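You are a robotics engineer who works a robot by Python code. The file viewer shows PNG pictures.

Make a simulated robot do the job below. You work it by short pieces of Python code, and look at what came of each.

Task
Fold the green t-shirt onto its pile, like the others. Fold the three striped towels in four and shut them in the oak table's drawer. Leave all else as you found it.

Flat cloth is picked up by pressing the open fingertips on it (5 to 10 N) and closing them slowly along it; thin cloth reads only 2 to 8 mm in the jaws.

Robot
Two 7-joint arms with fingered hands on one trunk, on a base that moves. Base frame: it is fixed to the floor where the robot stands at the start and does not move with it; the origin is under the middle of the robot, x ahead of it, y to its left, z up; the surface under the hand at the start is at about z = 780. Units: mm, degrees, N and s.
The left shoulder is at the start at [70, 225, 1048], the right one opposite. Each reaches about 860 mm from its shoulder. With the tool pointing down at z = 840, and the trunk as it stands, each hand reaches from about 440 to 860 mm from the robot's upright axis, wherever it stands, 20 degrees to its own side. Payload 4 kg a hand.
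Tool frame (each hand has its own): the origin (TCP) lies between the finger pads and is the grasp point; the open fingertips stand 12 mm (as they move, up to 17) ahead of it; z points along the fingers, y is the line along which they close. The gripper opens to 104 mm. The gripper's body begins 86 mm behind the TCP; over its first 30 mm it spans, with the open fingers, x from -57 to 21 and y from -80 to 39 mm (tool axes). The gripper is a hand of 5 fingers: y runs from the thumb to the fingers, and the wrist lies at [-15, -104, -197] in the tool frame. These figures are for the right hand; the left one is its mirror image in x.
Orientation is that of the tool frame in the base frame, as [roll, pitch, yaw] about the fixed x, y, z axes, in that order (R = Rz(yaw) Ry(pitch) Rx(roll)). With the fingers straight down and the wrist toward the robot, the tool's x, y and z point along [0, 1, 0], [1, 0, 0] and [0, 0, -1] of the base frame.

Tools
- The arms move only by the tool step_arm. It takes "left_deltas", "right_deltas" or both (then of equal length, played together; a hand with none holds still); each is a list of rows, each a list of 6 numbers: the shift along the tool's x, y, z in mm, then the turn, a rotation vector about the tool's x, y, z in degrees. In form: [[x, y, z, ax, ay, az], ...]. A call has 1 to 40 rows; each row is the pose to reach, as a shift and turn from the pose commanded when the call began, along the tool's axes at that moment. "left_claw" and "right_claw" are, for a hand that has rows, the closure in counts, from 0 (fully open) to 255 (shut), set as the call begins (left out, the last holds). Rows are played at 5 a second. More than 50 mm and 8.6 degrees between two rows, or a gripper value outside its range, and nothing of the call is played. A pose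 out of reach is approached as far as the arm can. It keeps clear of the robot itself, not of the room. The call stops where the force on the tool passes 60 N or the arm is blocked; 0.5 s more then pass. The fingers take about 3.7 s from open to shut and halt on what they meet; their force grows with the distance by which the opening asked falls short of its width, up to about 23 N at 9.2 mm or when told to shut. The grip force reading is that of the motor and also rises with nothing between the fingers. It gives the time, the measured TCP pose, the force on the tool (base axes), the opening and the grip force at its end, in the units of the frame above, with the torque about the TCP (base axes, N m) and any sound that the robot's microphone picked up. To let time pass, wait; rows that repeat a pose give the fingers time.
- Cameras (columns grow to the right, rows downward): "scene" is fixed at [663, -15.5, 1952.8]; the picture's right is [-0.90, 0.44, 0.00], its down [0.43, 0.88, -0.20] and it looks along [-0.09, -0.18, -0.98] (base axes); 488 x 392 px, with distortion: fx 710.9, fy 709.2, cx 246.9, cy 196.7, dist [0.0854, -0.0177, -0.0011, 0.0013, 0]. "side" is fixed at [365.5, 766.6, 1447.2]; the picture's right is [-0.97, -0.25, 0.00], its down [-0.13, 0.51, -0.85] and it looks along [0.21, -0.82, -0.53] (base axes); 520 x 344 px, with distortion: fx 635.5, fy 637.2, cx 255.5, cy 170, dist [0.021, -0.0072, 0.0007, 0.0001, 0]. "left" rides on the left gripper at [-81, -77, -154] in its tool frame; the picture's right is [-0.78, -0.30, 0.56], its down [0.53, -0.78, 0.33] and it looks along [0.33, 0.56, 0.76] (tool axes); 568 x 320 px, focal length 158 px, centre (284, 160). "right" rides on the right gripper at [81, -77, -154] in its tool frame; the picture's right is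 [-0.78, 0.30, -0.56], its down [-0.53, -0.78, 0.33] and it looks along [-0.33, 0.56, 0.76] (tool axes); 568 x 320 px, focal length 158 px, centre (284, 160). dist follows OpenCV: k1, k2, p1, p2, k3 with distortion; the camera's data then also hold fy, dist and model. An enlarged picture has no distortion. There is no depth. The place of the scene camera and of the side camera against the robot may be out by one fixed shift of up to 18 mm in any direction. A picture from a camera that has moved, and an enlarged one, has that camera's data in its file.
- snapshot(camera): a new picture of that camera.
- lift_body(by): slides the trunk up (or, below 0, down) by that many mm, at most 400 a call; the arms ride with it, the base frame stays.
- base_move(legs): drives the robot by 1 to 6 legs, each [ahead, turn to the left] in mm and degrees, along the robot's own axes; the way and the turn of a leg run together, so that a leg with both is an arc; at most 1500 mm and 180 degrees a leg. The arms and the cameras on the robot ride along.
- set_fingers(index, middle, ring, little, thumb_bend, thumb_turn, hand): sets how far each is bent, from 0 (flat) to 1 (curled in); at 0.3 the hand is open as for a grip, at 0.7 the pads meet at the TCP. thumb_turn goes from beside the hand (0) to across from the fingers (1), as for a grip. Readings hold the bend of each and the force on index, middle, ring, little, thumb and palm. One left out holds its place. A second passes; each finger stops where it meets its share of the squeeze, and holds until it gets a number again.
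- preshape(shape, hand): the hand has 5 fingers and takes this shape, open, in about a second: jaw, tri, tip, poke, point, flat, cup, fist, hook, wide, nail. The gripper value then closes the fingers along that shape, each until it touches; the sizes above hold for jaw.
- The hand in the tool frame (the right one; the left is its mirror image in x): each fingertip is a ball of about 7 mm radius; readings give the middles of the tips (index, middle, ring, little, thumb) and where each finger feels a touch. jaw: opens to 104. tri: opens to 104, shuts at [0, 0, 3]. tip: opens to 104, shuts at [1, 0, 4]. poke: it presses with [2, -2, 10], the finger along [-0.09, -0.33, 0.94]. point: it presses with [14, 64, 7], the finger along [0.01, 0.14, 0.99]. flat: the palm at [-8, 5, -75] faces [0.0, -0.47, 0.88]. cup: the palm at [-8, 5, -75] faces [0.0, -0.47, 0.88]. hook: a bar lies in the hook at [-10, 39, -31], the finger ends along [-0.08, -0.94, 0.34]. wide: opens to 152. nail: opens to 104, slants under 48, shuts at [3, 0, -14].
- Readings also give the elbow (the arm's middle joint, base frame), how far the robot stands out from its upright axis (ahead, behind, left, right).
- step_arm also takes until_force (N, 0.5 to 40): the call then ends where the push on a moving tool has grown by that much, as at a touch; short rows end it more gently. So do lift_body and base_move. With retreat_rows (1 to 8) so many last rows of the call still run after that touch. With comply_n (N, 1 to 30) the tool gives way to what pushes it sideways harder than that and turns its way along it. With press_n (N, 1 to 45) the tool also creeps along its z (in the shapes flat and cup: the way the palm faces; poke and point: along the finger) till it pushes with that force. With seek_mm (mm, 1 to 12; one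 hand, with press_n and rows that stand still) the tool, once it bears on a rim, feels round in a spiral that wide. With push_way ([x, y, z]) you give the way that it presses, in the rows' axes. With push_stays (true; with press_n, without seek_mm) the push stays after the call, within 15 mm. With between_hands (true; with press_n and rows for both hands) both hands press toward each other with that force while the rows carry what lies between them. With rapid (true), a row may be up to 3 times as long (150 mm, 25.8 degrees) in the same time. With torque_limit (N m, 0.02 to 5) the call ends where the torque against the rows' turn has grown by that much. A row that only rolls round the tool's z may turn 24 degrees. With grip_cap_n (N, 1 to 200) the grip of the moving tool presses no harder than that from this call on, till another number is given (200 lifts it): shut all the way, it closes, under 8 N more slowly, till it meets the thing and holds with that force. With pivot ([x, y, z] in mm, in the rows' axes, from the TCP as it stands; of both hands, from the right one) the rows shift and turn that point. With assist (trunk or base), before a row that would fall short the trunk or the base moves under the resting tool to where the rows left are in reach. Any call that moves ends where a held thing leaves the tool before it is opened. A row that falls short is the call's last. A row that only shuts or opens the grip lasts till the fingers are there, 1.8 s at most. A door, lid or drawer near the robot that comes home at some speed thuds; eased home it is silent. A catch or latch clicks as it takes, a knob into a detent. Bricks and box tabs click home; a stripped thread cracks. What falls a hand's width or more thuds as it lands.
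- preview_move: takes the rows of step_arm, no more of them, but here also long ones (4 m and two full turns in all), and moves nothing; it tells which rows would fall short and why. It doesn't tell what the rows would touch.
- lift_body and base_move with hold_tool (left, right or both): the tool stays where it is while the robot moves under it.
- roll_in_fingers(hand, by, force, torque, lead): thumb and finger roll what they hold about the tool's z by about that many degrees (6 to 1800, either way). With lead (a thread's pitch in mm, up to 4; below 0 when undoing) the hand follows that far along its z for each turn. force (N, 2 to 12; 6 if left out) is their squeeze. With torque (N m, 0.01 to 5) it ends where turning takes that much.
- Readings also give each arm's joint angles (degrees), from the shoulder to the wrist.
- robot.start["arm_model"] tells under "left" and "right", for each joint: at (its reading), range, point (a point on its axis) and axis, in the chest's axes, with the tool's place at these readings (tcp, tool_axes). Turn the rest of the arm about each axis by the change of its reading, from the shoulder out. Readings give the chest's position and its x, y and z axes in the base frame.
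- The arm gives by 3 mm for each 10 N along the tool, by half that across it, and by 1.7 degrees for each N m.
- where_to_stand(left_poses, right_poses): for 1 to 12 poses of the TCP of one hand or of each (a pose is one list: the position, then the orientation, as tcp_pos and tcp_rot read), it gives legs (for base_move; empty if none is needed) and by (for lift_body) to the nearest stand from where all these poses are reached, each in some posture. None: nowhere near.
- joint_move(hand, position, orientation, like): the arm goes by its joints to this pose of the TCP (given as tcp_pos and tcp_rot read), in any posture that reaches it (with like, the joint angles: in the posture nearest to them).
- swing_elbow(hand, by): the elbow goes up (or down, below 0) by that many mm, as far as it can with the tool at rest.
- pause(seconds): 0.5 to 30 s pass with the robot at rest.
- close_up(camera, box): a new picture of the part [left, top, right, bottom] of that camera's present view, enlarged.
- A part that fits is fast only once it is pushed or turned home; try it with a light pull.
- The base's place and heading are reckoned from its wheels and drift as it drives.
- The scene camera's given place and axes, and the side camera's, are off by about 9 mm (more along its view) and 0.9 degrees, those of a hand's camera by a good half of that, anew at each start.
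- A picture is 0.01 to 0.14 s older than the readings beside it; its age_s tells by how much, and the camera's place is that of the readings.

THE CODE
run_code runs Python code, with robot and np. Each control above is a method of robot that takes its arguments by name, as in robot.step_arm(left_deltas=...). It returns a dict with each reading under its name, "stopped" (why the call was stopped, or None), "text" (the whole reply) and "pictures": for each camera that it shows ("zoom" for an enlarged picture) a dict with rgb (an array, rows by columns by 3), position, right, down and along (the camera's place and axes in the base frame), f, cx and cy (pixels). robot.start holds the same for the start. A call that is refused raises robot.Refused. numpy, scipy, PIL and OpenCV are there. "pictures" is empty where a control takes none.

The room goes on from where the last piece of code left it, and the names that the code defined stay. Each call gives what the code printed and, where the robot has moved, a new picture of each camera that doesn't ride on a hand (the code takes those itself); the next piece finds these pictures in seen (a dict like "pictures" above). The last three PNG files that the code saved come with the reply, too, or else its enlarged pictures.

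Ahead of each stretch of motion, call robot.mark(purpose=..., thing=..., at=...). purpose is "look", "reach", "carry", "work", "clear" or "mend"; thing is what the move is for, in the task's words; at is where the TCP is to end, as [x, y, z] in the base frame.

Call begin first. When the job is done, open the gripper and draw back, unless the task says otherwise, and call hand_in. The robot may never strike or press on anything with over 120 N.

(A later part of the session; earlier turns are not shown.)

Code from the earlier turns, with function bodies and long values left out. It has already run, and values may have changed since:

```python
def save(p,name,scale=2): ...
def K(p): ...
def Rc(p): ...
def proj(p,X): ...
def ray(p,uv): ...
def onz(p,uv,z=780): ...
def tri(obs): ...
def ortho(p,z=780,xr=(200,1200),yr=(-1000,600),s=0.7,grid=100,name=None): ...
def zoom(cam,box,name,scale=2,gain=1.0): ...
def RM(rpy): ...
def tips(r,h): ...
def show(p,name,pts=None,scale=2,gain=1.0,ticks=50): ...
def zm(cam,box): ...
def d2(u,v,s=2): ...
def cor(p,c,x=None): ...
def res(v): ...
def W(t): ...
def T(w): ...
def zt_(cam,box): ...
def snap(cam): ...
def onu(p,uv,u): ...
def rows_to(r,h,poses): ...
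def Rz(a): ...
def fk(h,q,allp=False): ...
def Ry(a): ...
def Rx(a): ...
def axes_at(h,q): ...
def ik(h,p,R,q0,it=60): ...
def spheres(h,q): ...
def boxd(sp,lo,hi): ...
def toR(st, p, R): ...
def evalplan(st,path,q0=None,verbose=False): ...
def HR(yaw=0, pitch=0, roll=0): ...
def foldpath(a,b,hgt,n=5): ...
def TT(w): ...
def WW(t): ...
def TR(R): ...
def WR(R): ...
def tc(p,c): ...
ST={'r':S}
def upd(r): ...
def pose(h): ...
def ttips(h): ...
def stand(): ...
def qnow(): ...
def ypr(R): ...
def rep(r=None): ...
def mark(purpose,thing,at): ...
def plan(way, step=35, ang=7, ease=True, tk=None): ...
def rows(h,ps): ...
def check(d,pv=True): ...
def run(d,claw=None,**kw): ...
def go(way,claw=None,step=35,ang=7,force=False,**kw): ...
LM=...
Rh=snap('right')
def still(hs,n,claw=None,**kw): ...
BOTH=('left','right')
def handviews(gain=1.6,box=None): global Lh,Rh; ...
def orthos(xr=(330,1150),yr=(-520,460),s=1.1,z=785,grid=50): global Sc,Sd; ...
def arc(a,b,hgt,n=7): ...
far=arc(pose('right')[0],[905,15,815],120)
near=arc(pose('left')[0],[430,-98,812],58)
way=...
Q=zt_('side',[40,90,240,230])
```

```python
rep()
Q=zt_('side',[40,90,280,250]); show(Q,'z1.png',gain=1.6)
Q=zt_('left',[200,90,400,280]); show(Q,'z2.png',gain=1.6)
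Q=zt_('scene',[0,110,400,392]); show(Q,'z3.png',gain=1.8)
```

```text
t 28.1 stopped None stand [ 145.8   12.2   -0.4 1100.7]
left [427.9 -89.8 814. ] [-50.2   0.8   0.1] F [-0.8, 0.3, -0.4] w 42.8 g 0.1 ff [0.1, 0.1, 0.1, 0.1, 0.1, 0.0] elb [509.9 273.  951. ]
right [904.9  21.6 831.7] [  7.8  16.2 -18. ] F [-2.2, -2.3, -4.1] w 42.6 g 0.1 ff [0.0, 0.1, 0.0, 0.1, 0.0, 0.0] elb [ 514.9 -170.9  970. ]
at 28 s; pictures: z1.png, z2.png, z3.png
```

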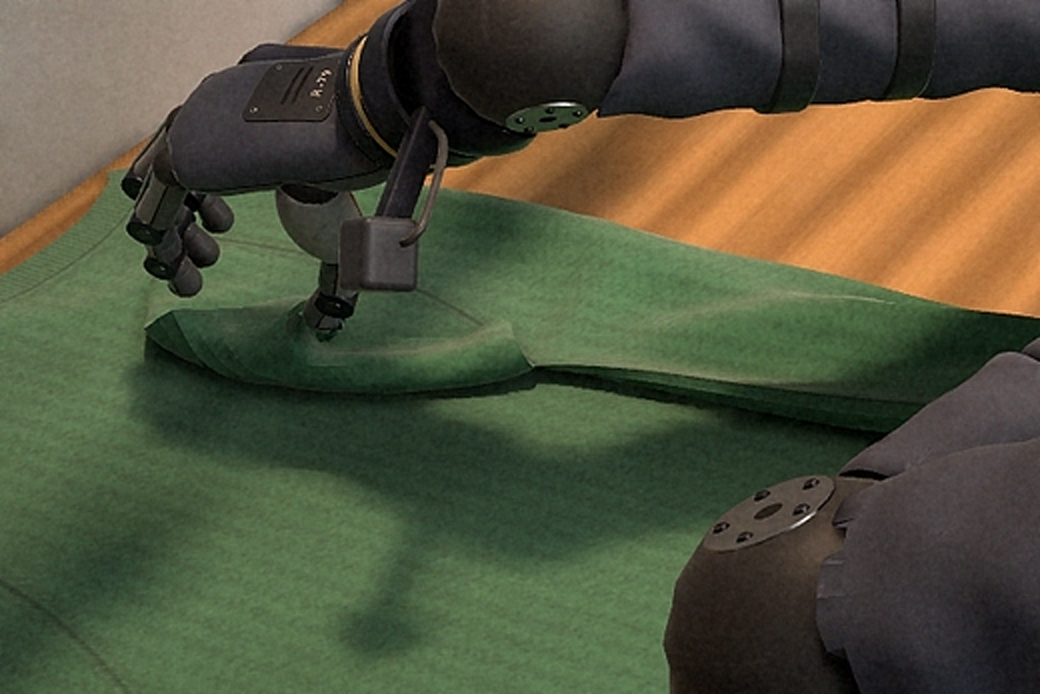

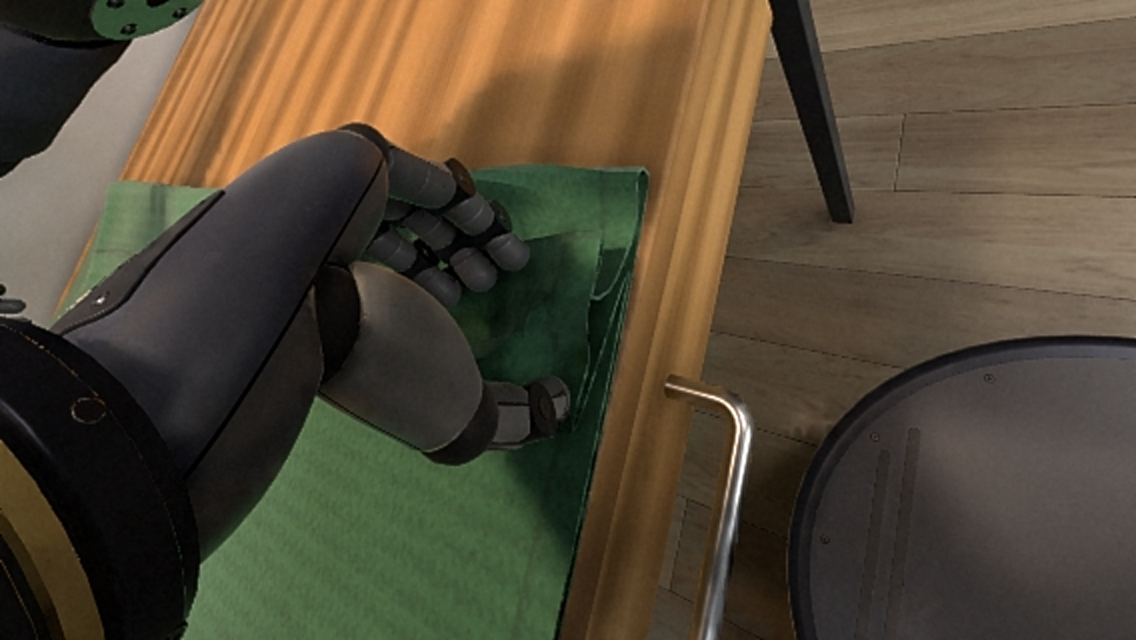

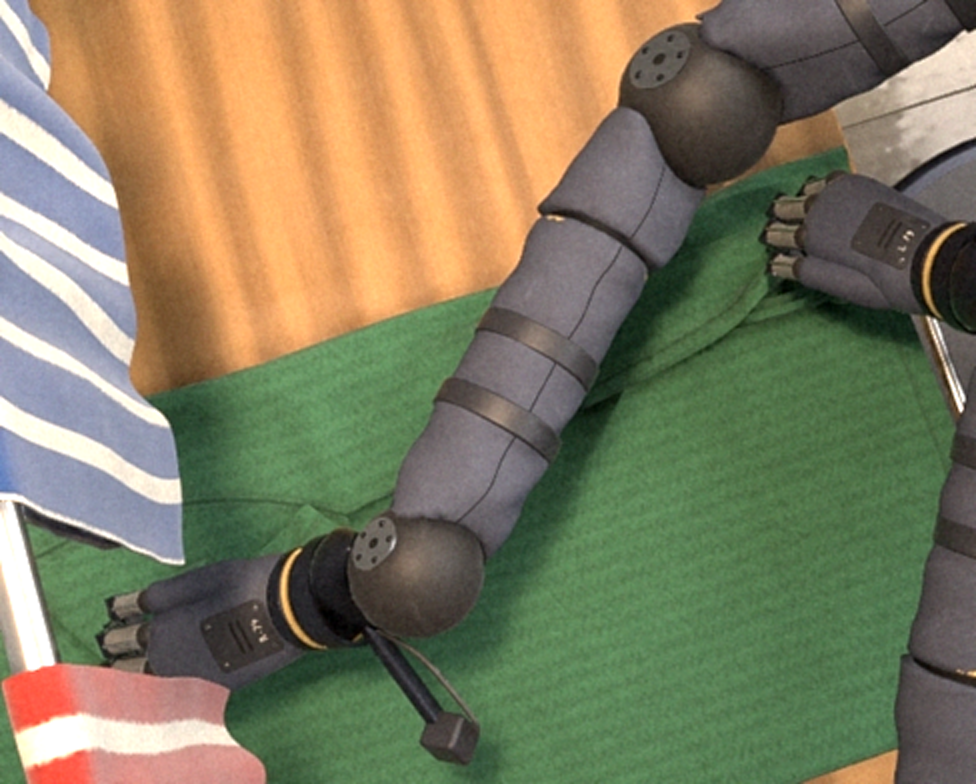

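```python
mark('work','green t-shirt',[890,90,815])
way={'right':[([903,35,816],HR(12,16,-5)),([900,65,808],HR(16,16,0)),([895,105,810],HR(20,16,0)),([820,90,870],HR(20,14,0)),([720,20,880],HR(25,8,0))],
     'left':[([430,-85,808],HR(-50,1)),([432,-62,804],HR(-52,1)),([440,-35,808],HR(-52,1)),([530,80,860],HR(-35,1)),([660,250,880],HR(-15,1))]}
r=go(way,step=25)
orthos(); Q=zt_('side',[40,90,400,330]); show(Q,'z1.png',gain=1.6)
```

```text
rows 22 err,jm,aa,body,towel,wall,table [  6.3   3.   32.4  19.6  95.9 155.4  55.6]
['every row is in reach']
t 32.9 stopped None stand [ 145.8   12.3   -0.4 1100.5]
left [658.2 251.6 878.5] [-14.9   1.2  -0.5] F [-0.3, 0.5, -0.2] w 42.8 g 0.0 ff [0.0, 0.0, 0.0, 0.0, 0.0, 0.0] elb [ 358.4  533.2 1060. ]
right [720.2  19.8 880. ] [25.2  7.9 -0.3] F [-0.6, 2.7, -0.7] w 42.6 g 0.0 ff [0.1, 0.0, 0.1, 0.0, 0.0, 0.0] elb [ 501.4 -331.1  987. ]
at 33 s; pictures: scene, side, o1.png, o2.png, z1.png
```

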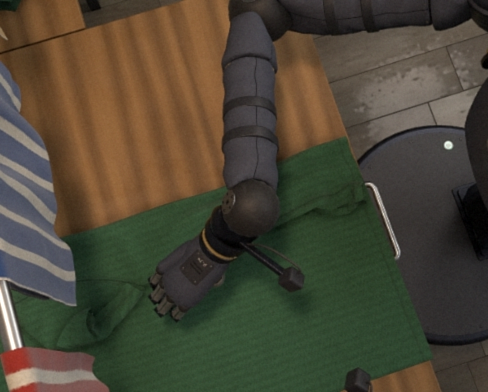

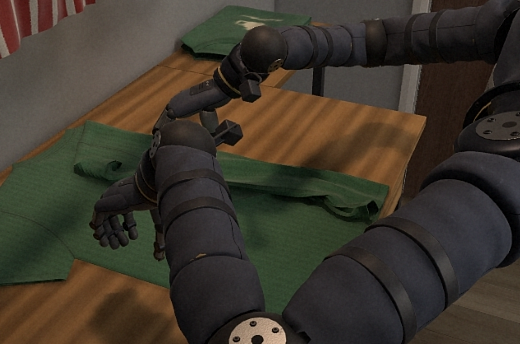

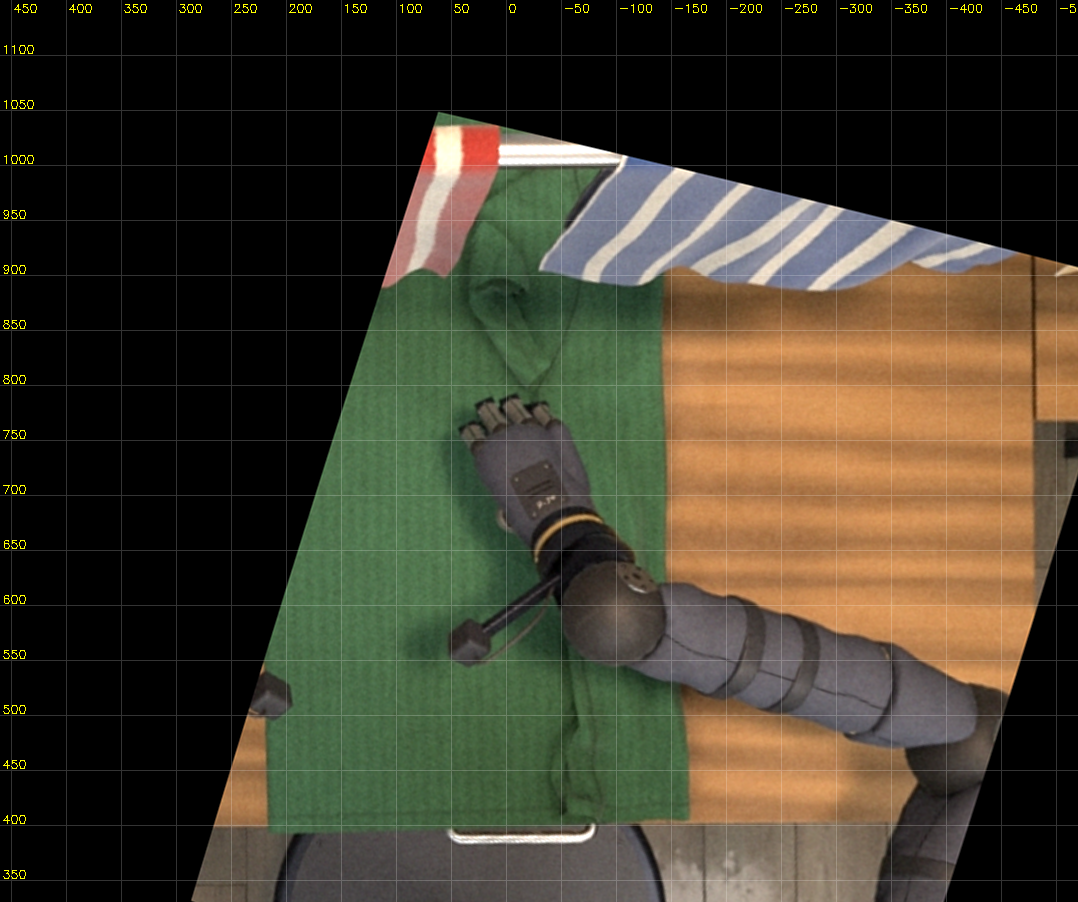

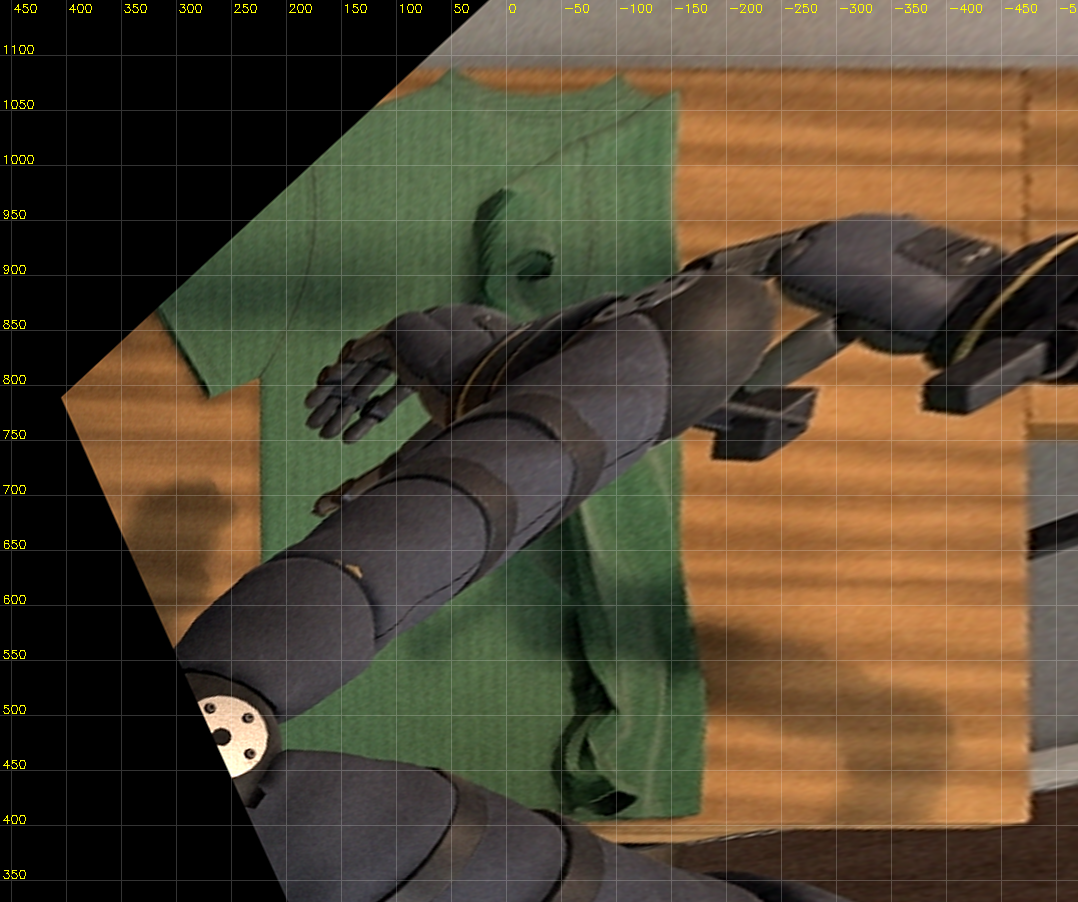

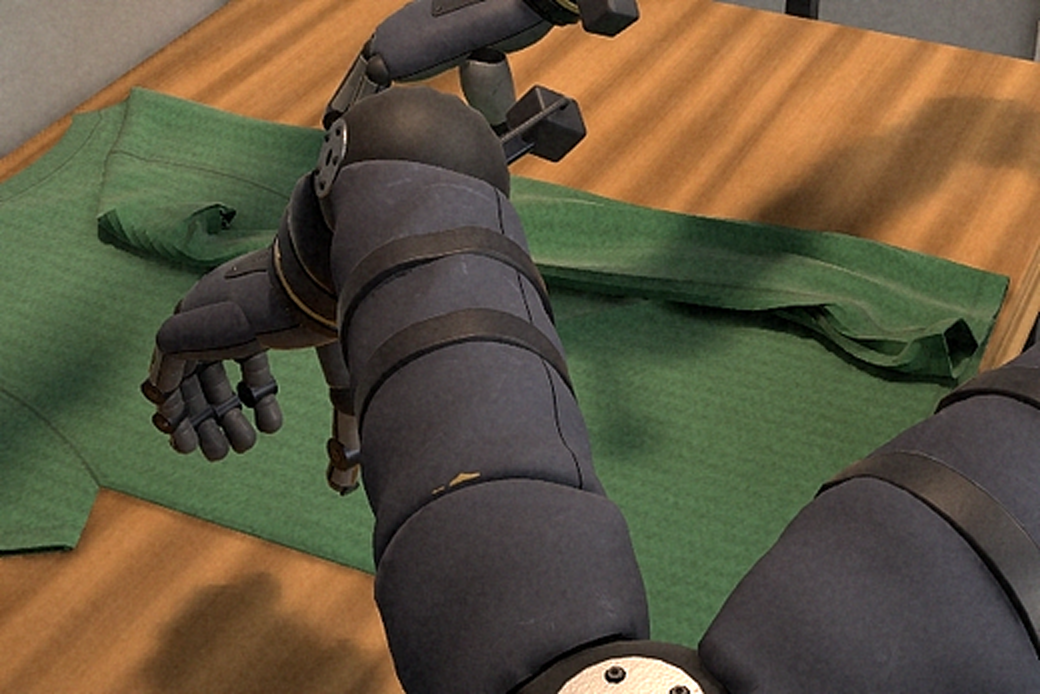

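```python
Q1=zt_('side',[60,140,150,200]); show(Q1,'z1.png',gain=1.7)
Q2=zt_('scene',[40,260,160,370]); show(Q2,'z2.png',gain=2.2)
Q3=zt_('side',[300,165,400,232]); show(Q3,'z3.png',gain=1.9)
```

```text
at 33 s; pictures: z1.png, z2.png, z3.png
```

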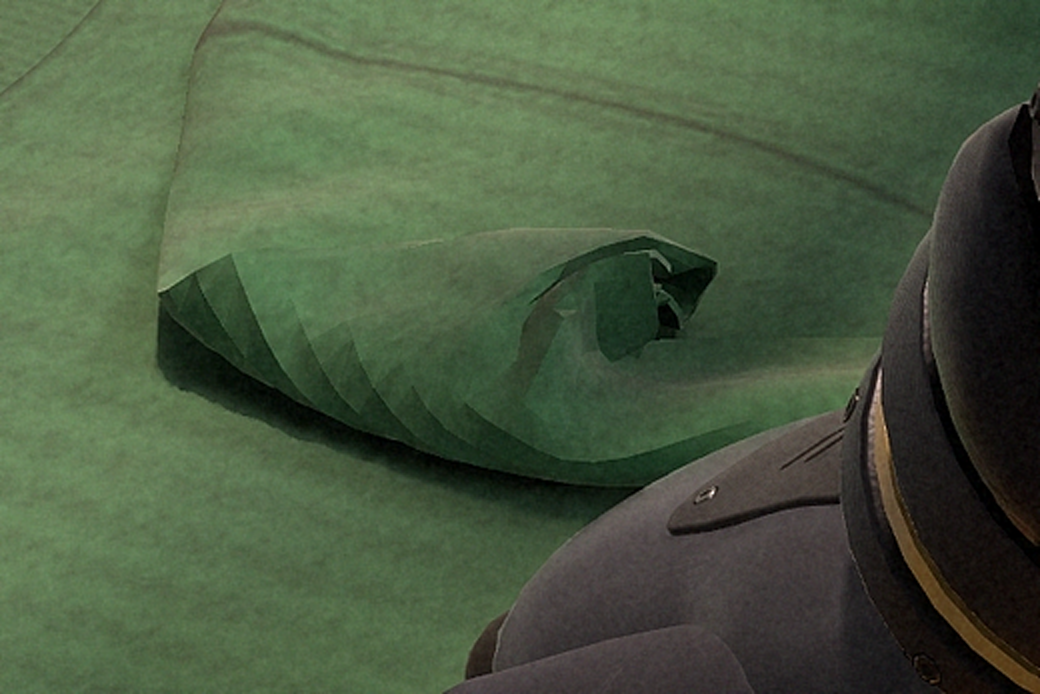

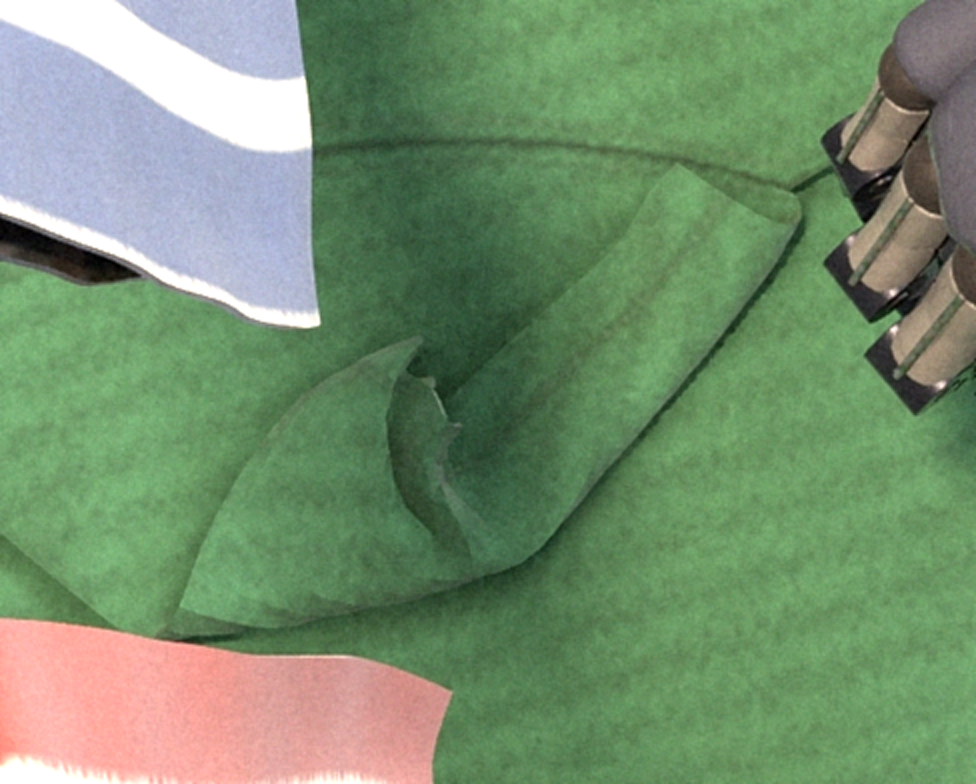

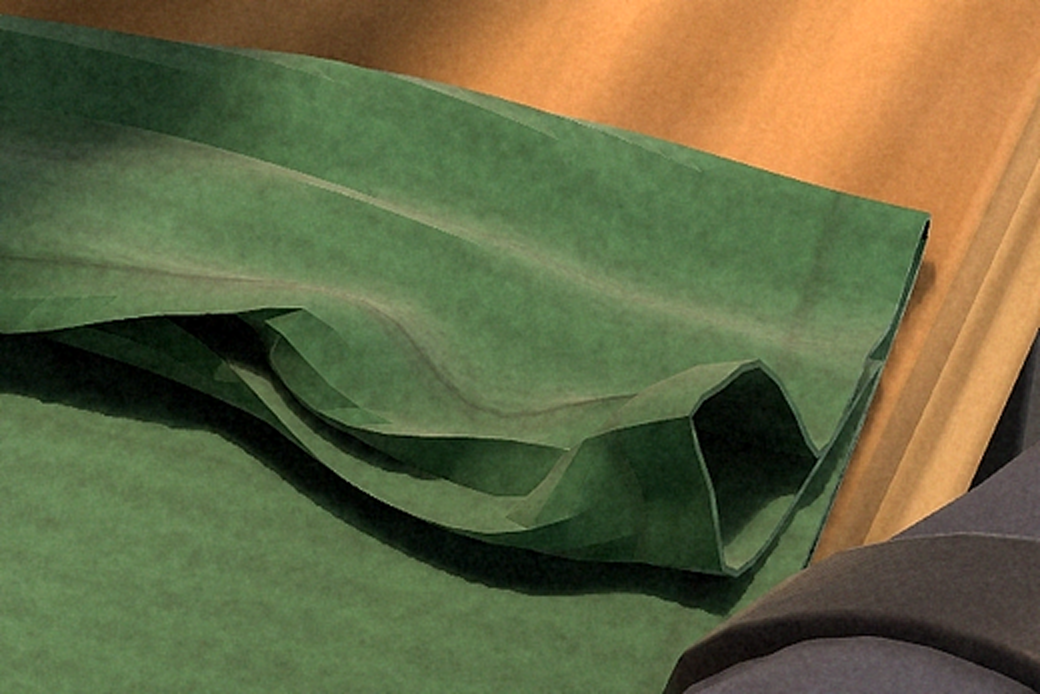

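```python
print('tip',tri([(Q1,d2(717,265)),(Q2,d2(420,340))]))
print('edge end',tri([(Q1,d2(232,255)),(Q2,d2(183,605))]))
print('pleat',tri([(Q1,d2(660,305)),(Q2,d2(458,427))]))
Lh=snap('left'); show(Lh,'z1.png',LM,gain=1.6)
def thumb_pose(h,tp,R):
    return (np.array(tp,float)-R@np.array(ST['r'][h+'_fingertips'][4]),R)
st=stand(); print(st)
for yaw in (45,60):
    pth=[thumb_pose('right',p,HR(yaw,20)) for p in ([885,-50,830],[888,-42,796],[890,10,798],[892,60,797],[892,95,797])]
    print(yaw,evalplan(st,{'right':pth},qnow()))
far=foldpath([908,312,793],[905,-45,806],120); near=foldpath([430,195,793],[430,40,808],58)
for dst in [(0,0,0),(25,0,0),(25,-2,-8),(0,0,-8)]:
  s2=(st[0]+dst[0],st[1]+dst[1],st[2]+dst[2],st[3])
  for rl in (20,35):
    path={'left':[(p,HR(-75,pt,ro)) for p,pt,ro in zip(far,[0,0,-5,-10,-15],[0,10,rl,rl,rl])],'right':[(p,HR(50)) for p in near]}
    print(dst,rl,evalplan(s2,path,qnow()))
```

```text
tip (array([880.7, -17.1, 802.3]), [0.10921290499470901, 0.1092129049944029])
edge end (array([943.3,  23.7, 811.3]), [0.8499822504727388, 0.8499822504729168])
pleat (array([876.5,   4.1, 808. ]), [0.025494699006733196, 0.025494699006766052])
(np.float64(145.8138503762975), np.float64(12.27073911542124), np.float64(-0.4196320499641262), np.float64(1100.5))
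45 [   0.2   11.8 1000.   140.7   80.7  142.6   63. ]
60 [  84.1    3.  1000.   138.8   78.7  147.2   58.7]
(0, 0, 0) 20 [ 53.2   3.   57.1  20.7 -50.2 139.1  44. ]
(0, 0, 0) 35 [ 53.3   3.   57.1  20.7 -45.  124.7  44. ]
(25, 0, 0) 20 [ 35.7   3.   57.   -4.1 -45.2 124.2  44.1]
(25, 0, 0) 35 [ 70.5   3.   57.   -4.1 -42.4 110.4  44.1]
(25, -2, -8) 20 [ 17.4   4.3  61.9 -19.6 -44.8 144.8  44.1]
(25, -2, -8) 35 [ 17.4   4.3  61.9 -19.6 -11.5 144.8  44.1]
(0, 0, -8) 20 [ 35.1   7.4  56.3   5.4 -44.8 144.8  44. ]
(0, 0, -8) 35 [ 35.1   7.4  56.3   5.4 -11.5 144.8  44. ]
at 33 s; pictures: z1.png
```

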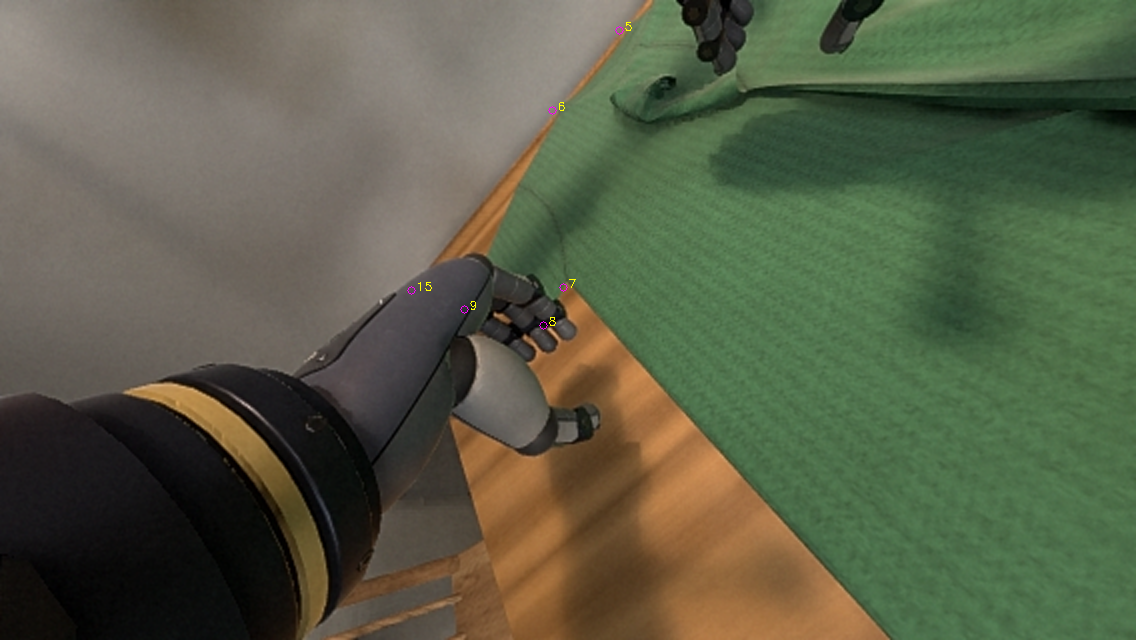

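```python
far=foldpath([905,315,795],[915,-45,808],110); near=foldpath([429,195,793],[420,48,808],58)
path={'left':[(p,HR(y,pt,ro)) for p,y,pt,ro in zip(far,[-57]*5,[0,3,5,3,0],[20,28,38,35,30])],'right':[(p,HR(y)) for p,y in zip(near,[45,46,48,50,52])]}
print(evalplan(stand(),path,qnow(),verbose=True))
mark('mend','green t-shirt',[900,105,806])
Rs=HR(38,20)
way={'right':[thumb_pose('right',p,Rs) for p in ([870,-58,835],[886,-42,797],[888,10,798],[892,55,797],[895,88,798])]+[([860,110,860],HR(38,14))],
     'left':[([740,290,865],HR(-28,0,6)),([790,305,855],HR(-38,0,11)),([830,315,848],HR(-45,0,14)),([860,318,840],HR(-50,0,17)),([880,318,834],HR(-54,0,19)),([900,316,820],HR(-57,0,20))]}
d=plan(way,22); check(d)
```

```text
[  0.  18.  77.  37.  93. 153.  44.] {'left': array([ 73.,  33., -73.,  42.,  97., -48., -65.]), 'right': array([ 56.,  -5., -91., 116.,  24., -92.,  66.])}
[  0.  18.  69.  20.  29. 158.  87.] {'left': array([ 79.,  38., -78.,  62.,  85., -43., -46.]), 'right': array([ 60.,  -3., -87., 122.,  30., -97.,  66.])}
[  0.  11.  93.  15.  26. 160. 109.] {'left': array([ 84.,  29., -85.,  71.,  59., -40., -17.]), 'right': array([ 63.,   4., -84., 133.,  36., -98.,  66.])}
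[  0.   3. 121.  13.  36. 154.  98.] {'left': array([ 83.,   9., -86.,  56.,  55., -43., -10.]), 'right': array([ 63.,  16., -85., 141.,  36., -93.,  64.])}
[  3.   3. 118.  15.  89. 149.  58.] {'left': array([ 77.,  -8., -85.,  30.,  61., -38., -19.]), 'right': array([ 63.,  22., -94., 141.,  31., -84.,  63.])}
[  3.4   3.   68.9  12.7  26.  149.   44. ]
rows 23 err,jm,aa,body,towel,wall,table [  0.   15.4 116.9 143.7  58.7 139.6  64.1]
['every row is in reach']
at 33 s; pictures: scene, side
```

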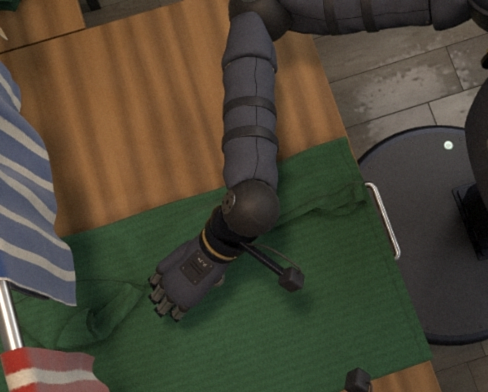

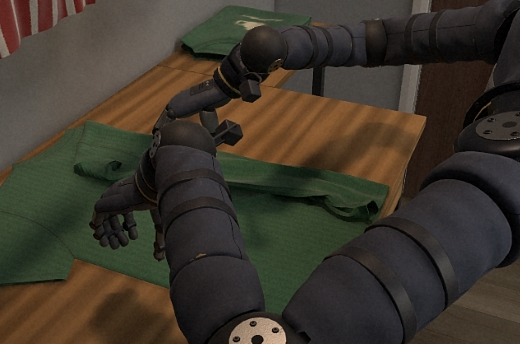

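```python
r=run(d,claw={'left':174}); rep(r)
orthos(); Lh=zt_('left',[200,90,400,280]); show(Lh,'z1.png',np.vstack([ttips('left')*[1,1,0]+[0,0,785]]),gain=1.6)
```

```text
t 38.1 stopped None stand [ 146.1   12.3   -0.4 1099.5]
left [900.1 316.8 819.9] [-56.8  -0.3  19.8] F [-0.6, 1.8, 0.7] w 33.6 g 0.0 ff [0.0, 0.0, 0.0, 0.0, 0.0, 0.0] elb [ 491.   408.8 1029. ]
right [860.2 109.6 860.3] [37.7 14.3  0.2] F [-3.8, -1.9, -4.0] w 42.8 g 0.1 ff [0.1, 0.1, 0.1, 0.1, 0.0, 0.0] elb [ 539.4 -221.6 1041. ]
at 38 s; pictures: scene, side, o1.png, o2.png, z1.png
```

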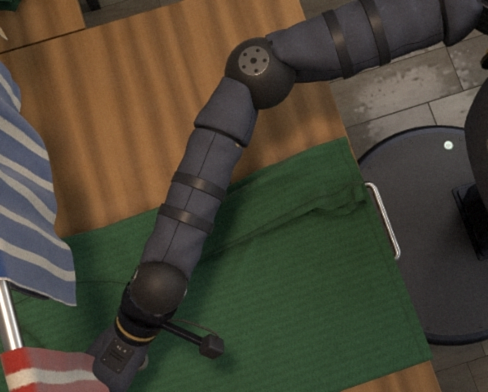

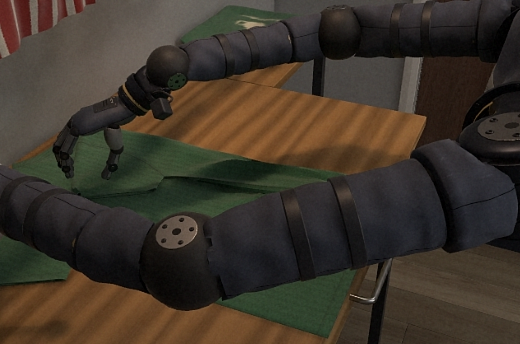

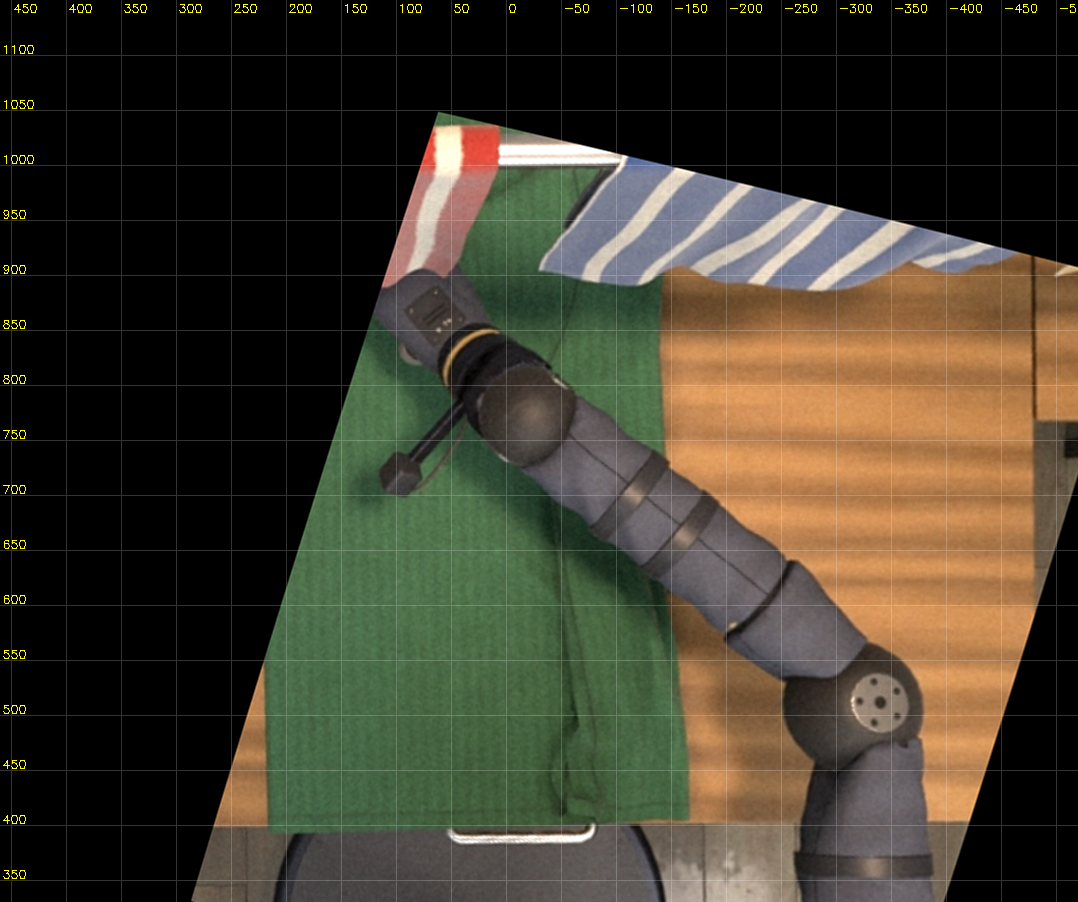

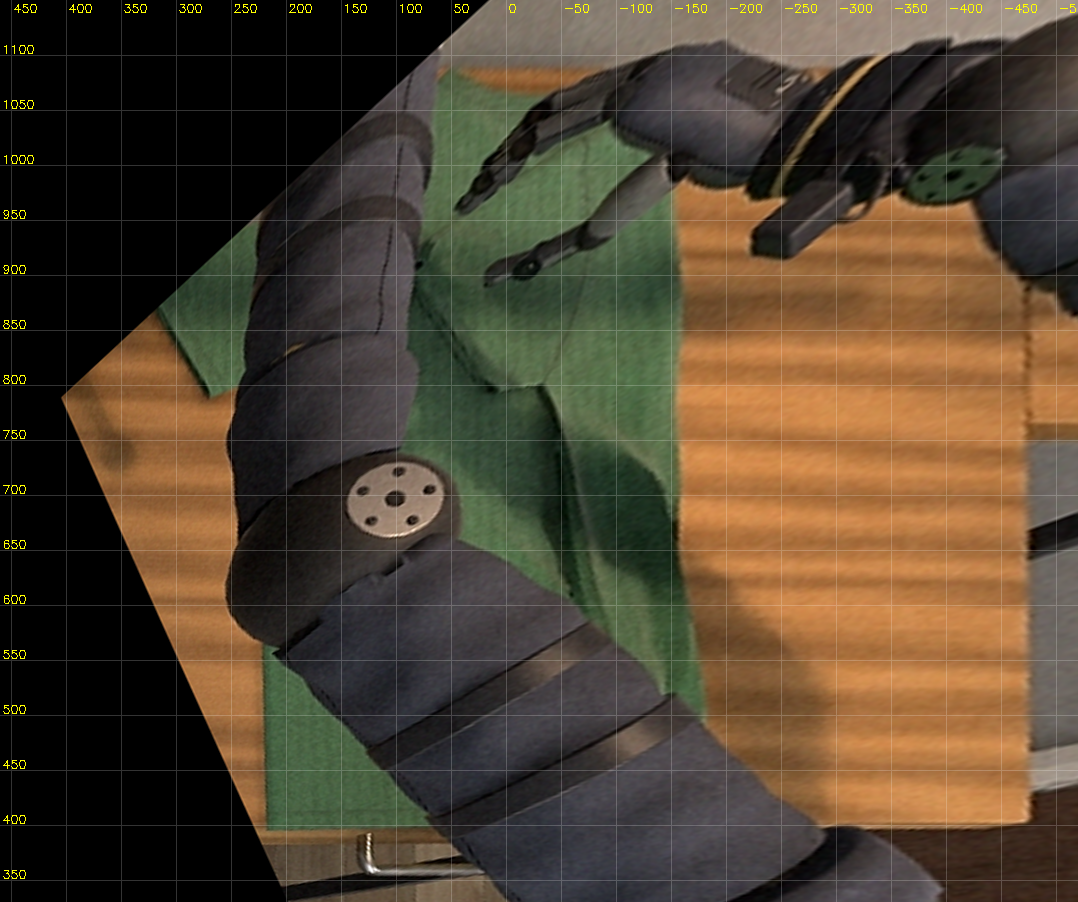

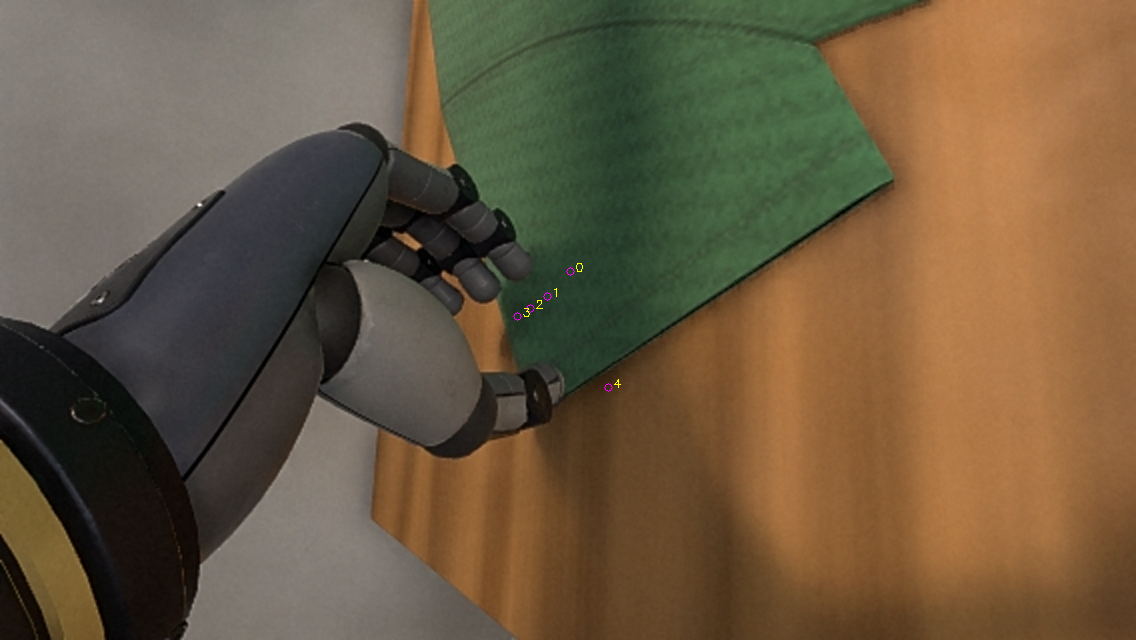

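```python
def inter(a,b,c,d):
    a,b,c,d=[np.array(x[:2]) for x in(a,b,c,d)]; t=np.linalg.solve(np.array([b-a,c-d]).T,c-a)[0]; return a+(b-a)*t
a,b,c,e=[onz(Lh,d2(*uv),785) for uv in [(445,105),(515,360),(892,180),(570,393)]]
tipL=inter(a,b,c,e); print(a,b,c,e,tipL,'pit',onz(Lh,d2(817,44),785))
e1=(a-b)[:2]/np.linalg.norm((a-b)[:2]); e2=(c-e)[:2]/np.linalg.norm((c-e)[:2]); print(e1,e2)
th=tipL+e1*10+e2*14
Rl=HR(-57,0,20); pl,_=thumb_pose('left',[*th,790],Rl); print(pl)
Sc=snap('scene'); Q=zt_('scene',[380,320,470,392]); show(Q,'z1.png',gain=2)
mark('reach','green t-shirt',pl)
way={'right':[([640,130,870],HR(42,6)),([450,190,835],HR(45,1)),([429,194,799],HR(45,1))],'left':[(pl+[-3,0,18],Rl),(pl+[-2,0,12],Rl),(pl+[-2,0,6],Rl)]}
d=plan(way); check(d)
```

```text
[1023.4  187.9  785. ] [943.2 333.5 785. ] [794.  275.3 785. ] [907.1 343.1 785. ] [930.3 357. ] pit [810.4 232.  785. ]
[ 0.5 -0.9] [-0.9 -0.5]
[936.1 319.7 792.5]
rows 15 err,jm,aa,body,towel,wall,table [  0.2  11.6  40.3  31.5  69.9 123.8  50.3]
['every row is in reach']
at 38 s; pictures: scene, side, z1.png
```

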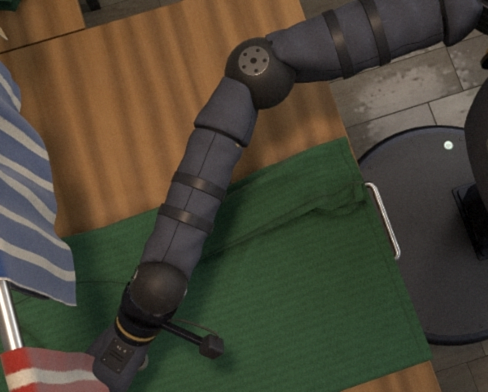

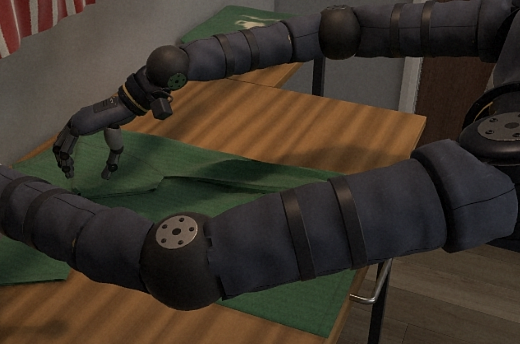

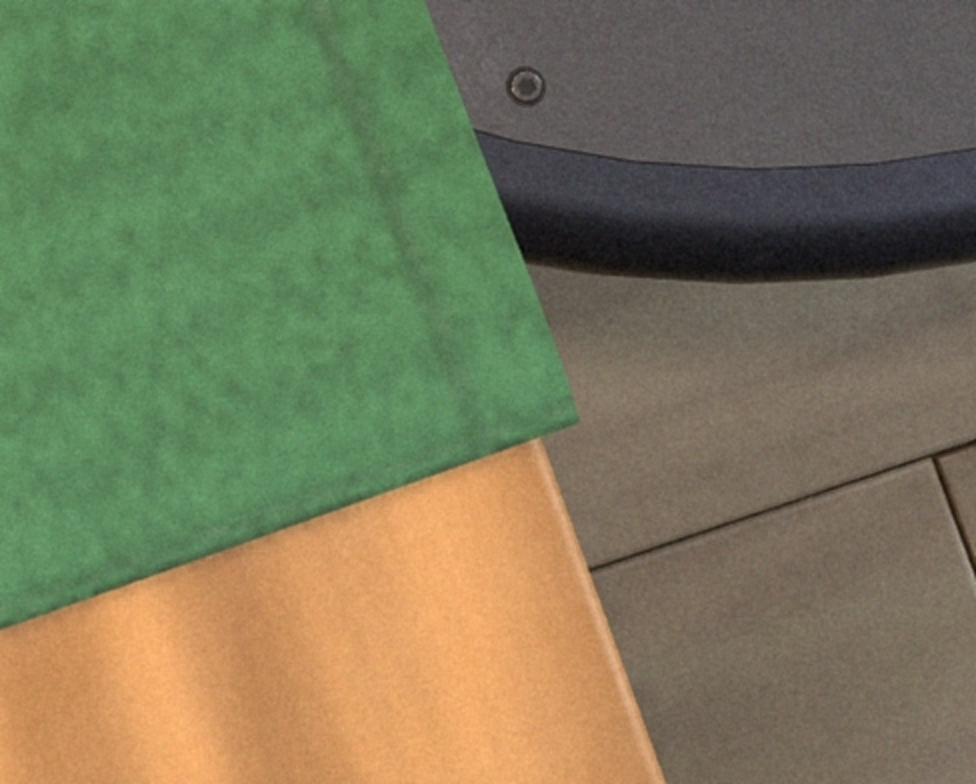

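```python
th=tipL+e1*10+e2*20
pl,_=thumb_pose('left',[*th,790],Rl); print(pl, onz(Q,d2(578,422),785), onz(Q,d2(538,439),781))
far=foldpath(pl+[7,-12,2],[935,-42,810],110); near=foldpath([418,184,793],[422,48,808],55)
for yn in (45,55,65):
  path={'left':[(p,HR(y,pt,ro)) for p,y,pt,ro in zip(far,[-57,-57,-55,-52,-50],[0,3,8,12,15],[20,28,36,35,30])],'right':[(p,HR(y)) for p,y in zip(near,np.linspace(45,yn,5))]}
  print(yn,evalplan(stand(),path,qnow()))
  dd={h:[(path[h][0][0]+[0,0,40],path[h][0][1])]+path[h] for h in path}
  print(robot.preview_move(**{h+'_deltas':rows(h,dd[h]) for h in dd})['text'].split('\n')[0])
```

```text
[931.  316.6 792.5] [393.  217.4 785. ] [398.4 218.3 781. ]
45 [  4.2   3.   64.    9.1  11.7 120.2  44. ]
every row is in reach
55 [  1.8   3.   67.6   8.7  11.7 120.2  44. ]
every row is in reach
65 [  0.5   3.6  71.3   8.9  11.7 120.2  44. ]
every row is in reach
at 38 s; pictures: scene, side
```

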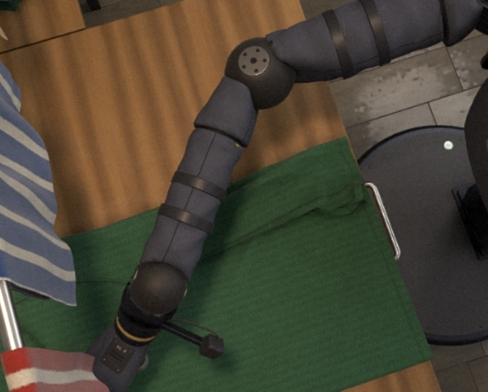

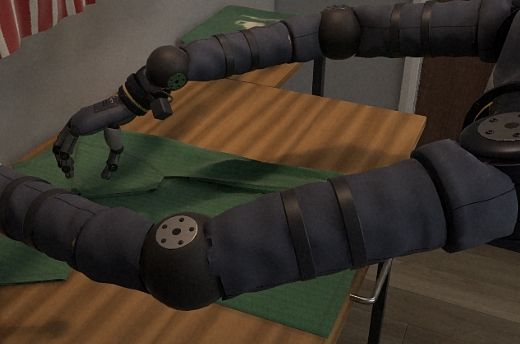

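```python
mark('reach','green t-shirt',pl)
way={'right':[([640,130,870],HR(42,6)),([450,190,835],HR(45,1)),([429,194,800],HR(45,1))],'left':[(pl+[-10,0,20],Rl),(pl+[-4,0,12],Rl),(pl+[-2,-1,6],Rl)]}
r=go(way,claw=174)
def tipviews(z=785,gain=1.7):
    global Lh,Rh
    Lh=zt_('left',[215,110,375,270]);Rh=zt_('right',[193,110,353,270])
    for p,h,n in((Lh,'left','z1.png'),(Rh,'right','z2.png')): show(p,n,ttips(h)*[1,1,0]+[0,0,z],gain=gain)
tipviews()
```

```text
rows 15 err,jm,aa,body,towel,wall,table [  0.   16.7  46.   31.2  69.5 128.8  51.1]
['every row is in reach']
t 41.6 stopped None stand [ 145.8   12.4   -0.4 1100.4]
left [928.3 316.1 798.5] [-57.1  -0.2  20.1] F [-0.9, 0.4, 0.1] w 33.6 g 0.0 ff [0.0, 0.0, 0.0, 0.0, 0.0, 0.1] elb [ 519.6  350.6 1028. ]
right [428.  193.2 800.5] [45.1  1.   0. ] F [-1.2, -0.9, -2.8] w 31.6 g 0.0 ff [0.0, 0.0, 0.0, 0.0, 0.0, 0.0] elb [ 499.2 -167.3  939. ]
at 42 s; pictures: scene, side, z1.png, z2.png
```

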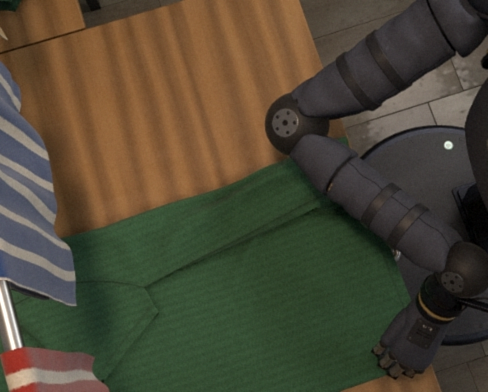

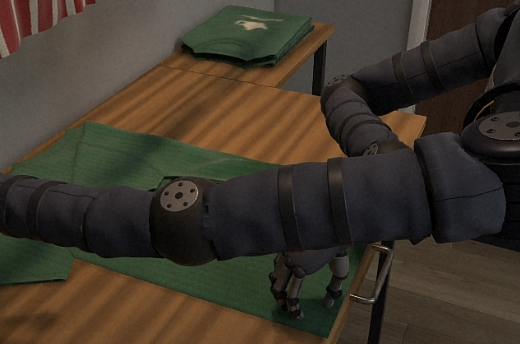

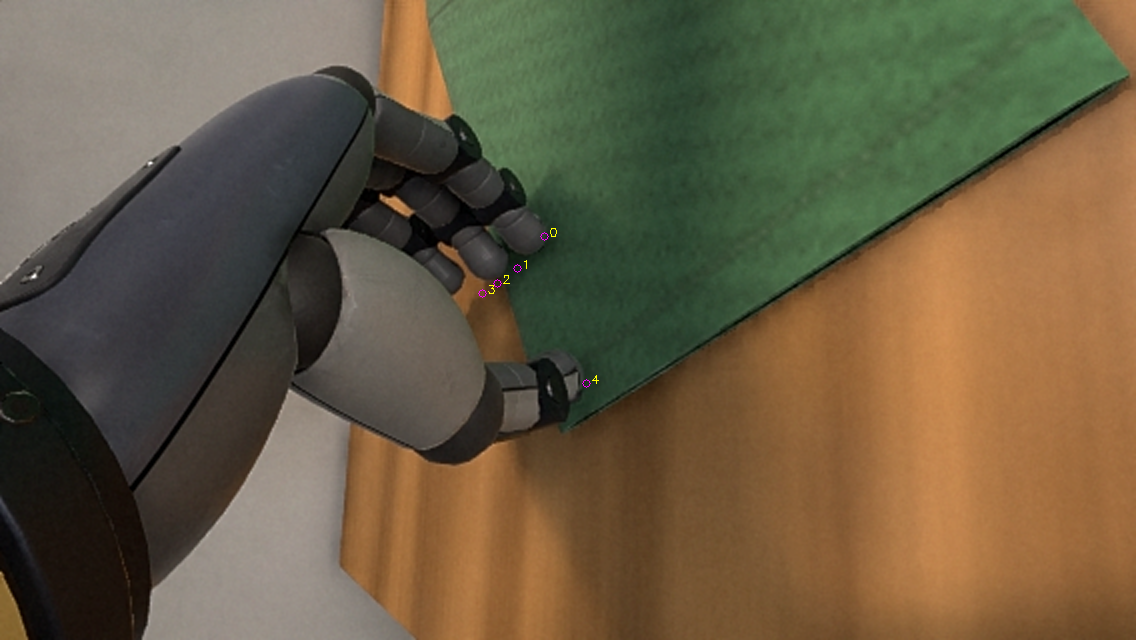

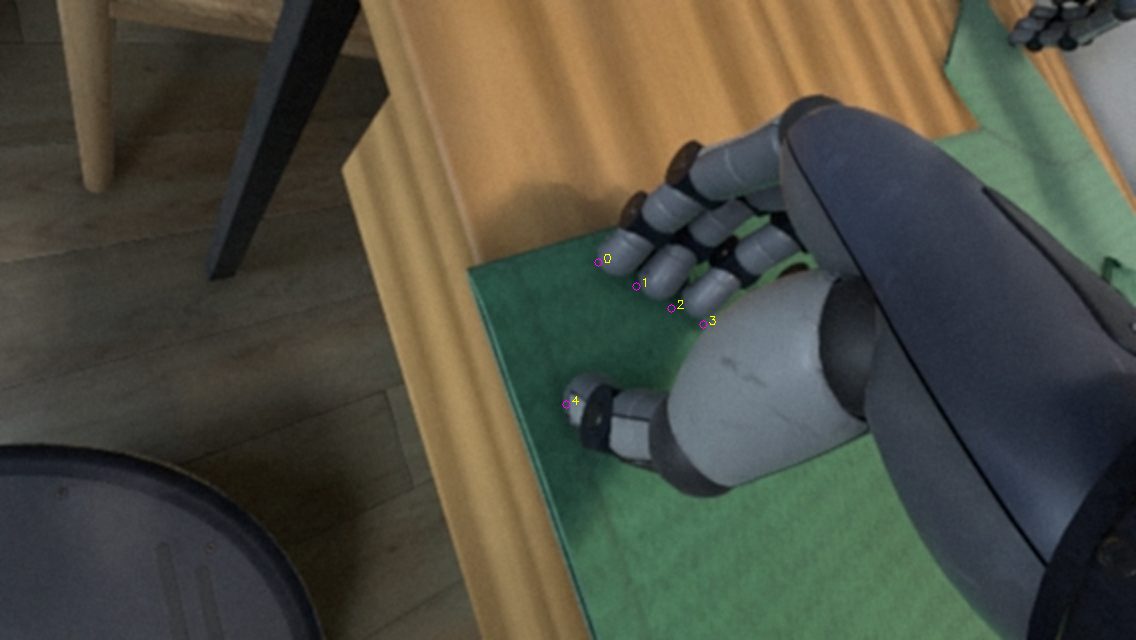

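```python
def press(tg,n=7,f=7):
    r=run({h:[(np.array(p,float),R)]*n for h,(p,R) in tg.items()},press_n=f); rep(r); return r
def shut(shift,n=7,f=7):
    # shift: mm along the tool's y, played while the fingers close
    a={}
    for h,s in shift.items():
        m=max(1,int(round(ST['r'][h+'_width']/104*3.7*5)))
        a[h+'_deltas']=[[0,s*min(1,(i+1)/m),0,0,0,0] for i in range(n)]; a[h+'_claw']=255
    r=upd(robot.step_arm(**a,press_n=f)); rep(r); return r
press({'right':([425,199,795],HR(45,1)),'left':([928,316,794],Rl)},n=6)
shut({'right':-15,'left':16})
tipviews()
```

```text
t 43.3 stopped None stand [ 144.1   11.3   -0.4 1100.4]
left [929.9 315.3 794.5] [-56.9   0.6  20.3] F [-1.5, 2.6, 8.4] w 33.8 g 0.1 ff [0.0, 0.0, 0.0, 0.1, 0.0, 0.1] elb [ 522.2  340.9 1027. ]
right [424.8 198.4 794.4] [45.3  0.9 -0.1] F [-1.1, -2.2, 7.7] w 30.4 g 0.1 ff [0.0, 0.0, 0.0, 0.1, 0.0, 0.1] elb [ 496.2 -161.7  936. ]
t 45.4 stopped None stand [ 144.    11.4   -0.4 1100.5]
left [936.9 302.4 794.6] [-56.8   0.5  20.4] F [0.9, -0.6, 9.0] w 0.0 g 0.0 ff [0.0, 0.1, 0.1, 0.1, 0.0, 0.1] elb [ 533.6  308.3 1037.1]
right [413.8 188.9 794.4] [45.3  1.3  0.1] F [-1.4, 2.3, 11.2] w 0.0 g 0.1 ff [0.1, 0.0, 0.1, 0.0, 0.1, 0.0] elb [ 494.1 -167.2  932. ]
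!! left hand out of reach, approached as far as the arm can: row 6 (row 6: the arm is stretched; short by 2.0 mm and 0.0 degrees)
at 46 s; pictures: scene, side, z1.png, z2.png
```

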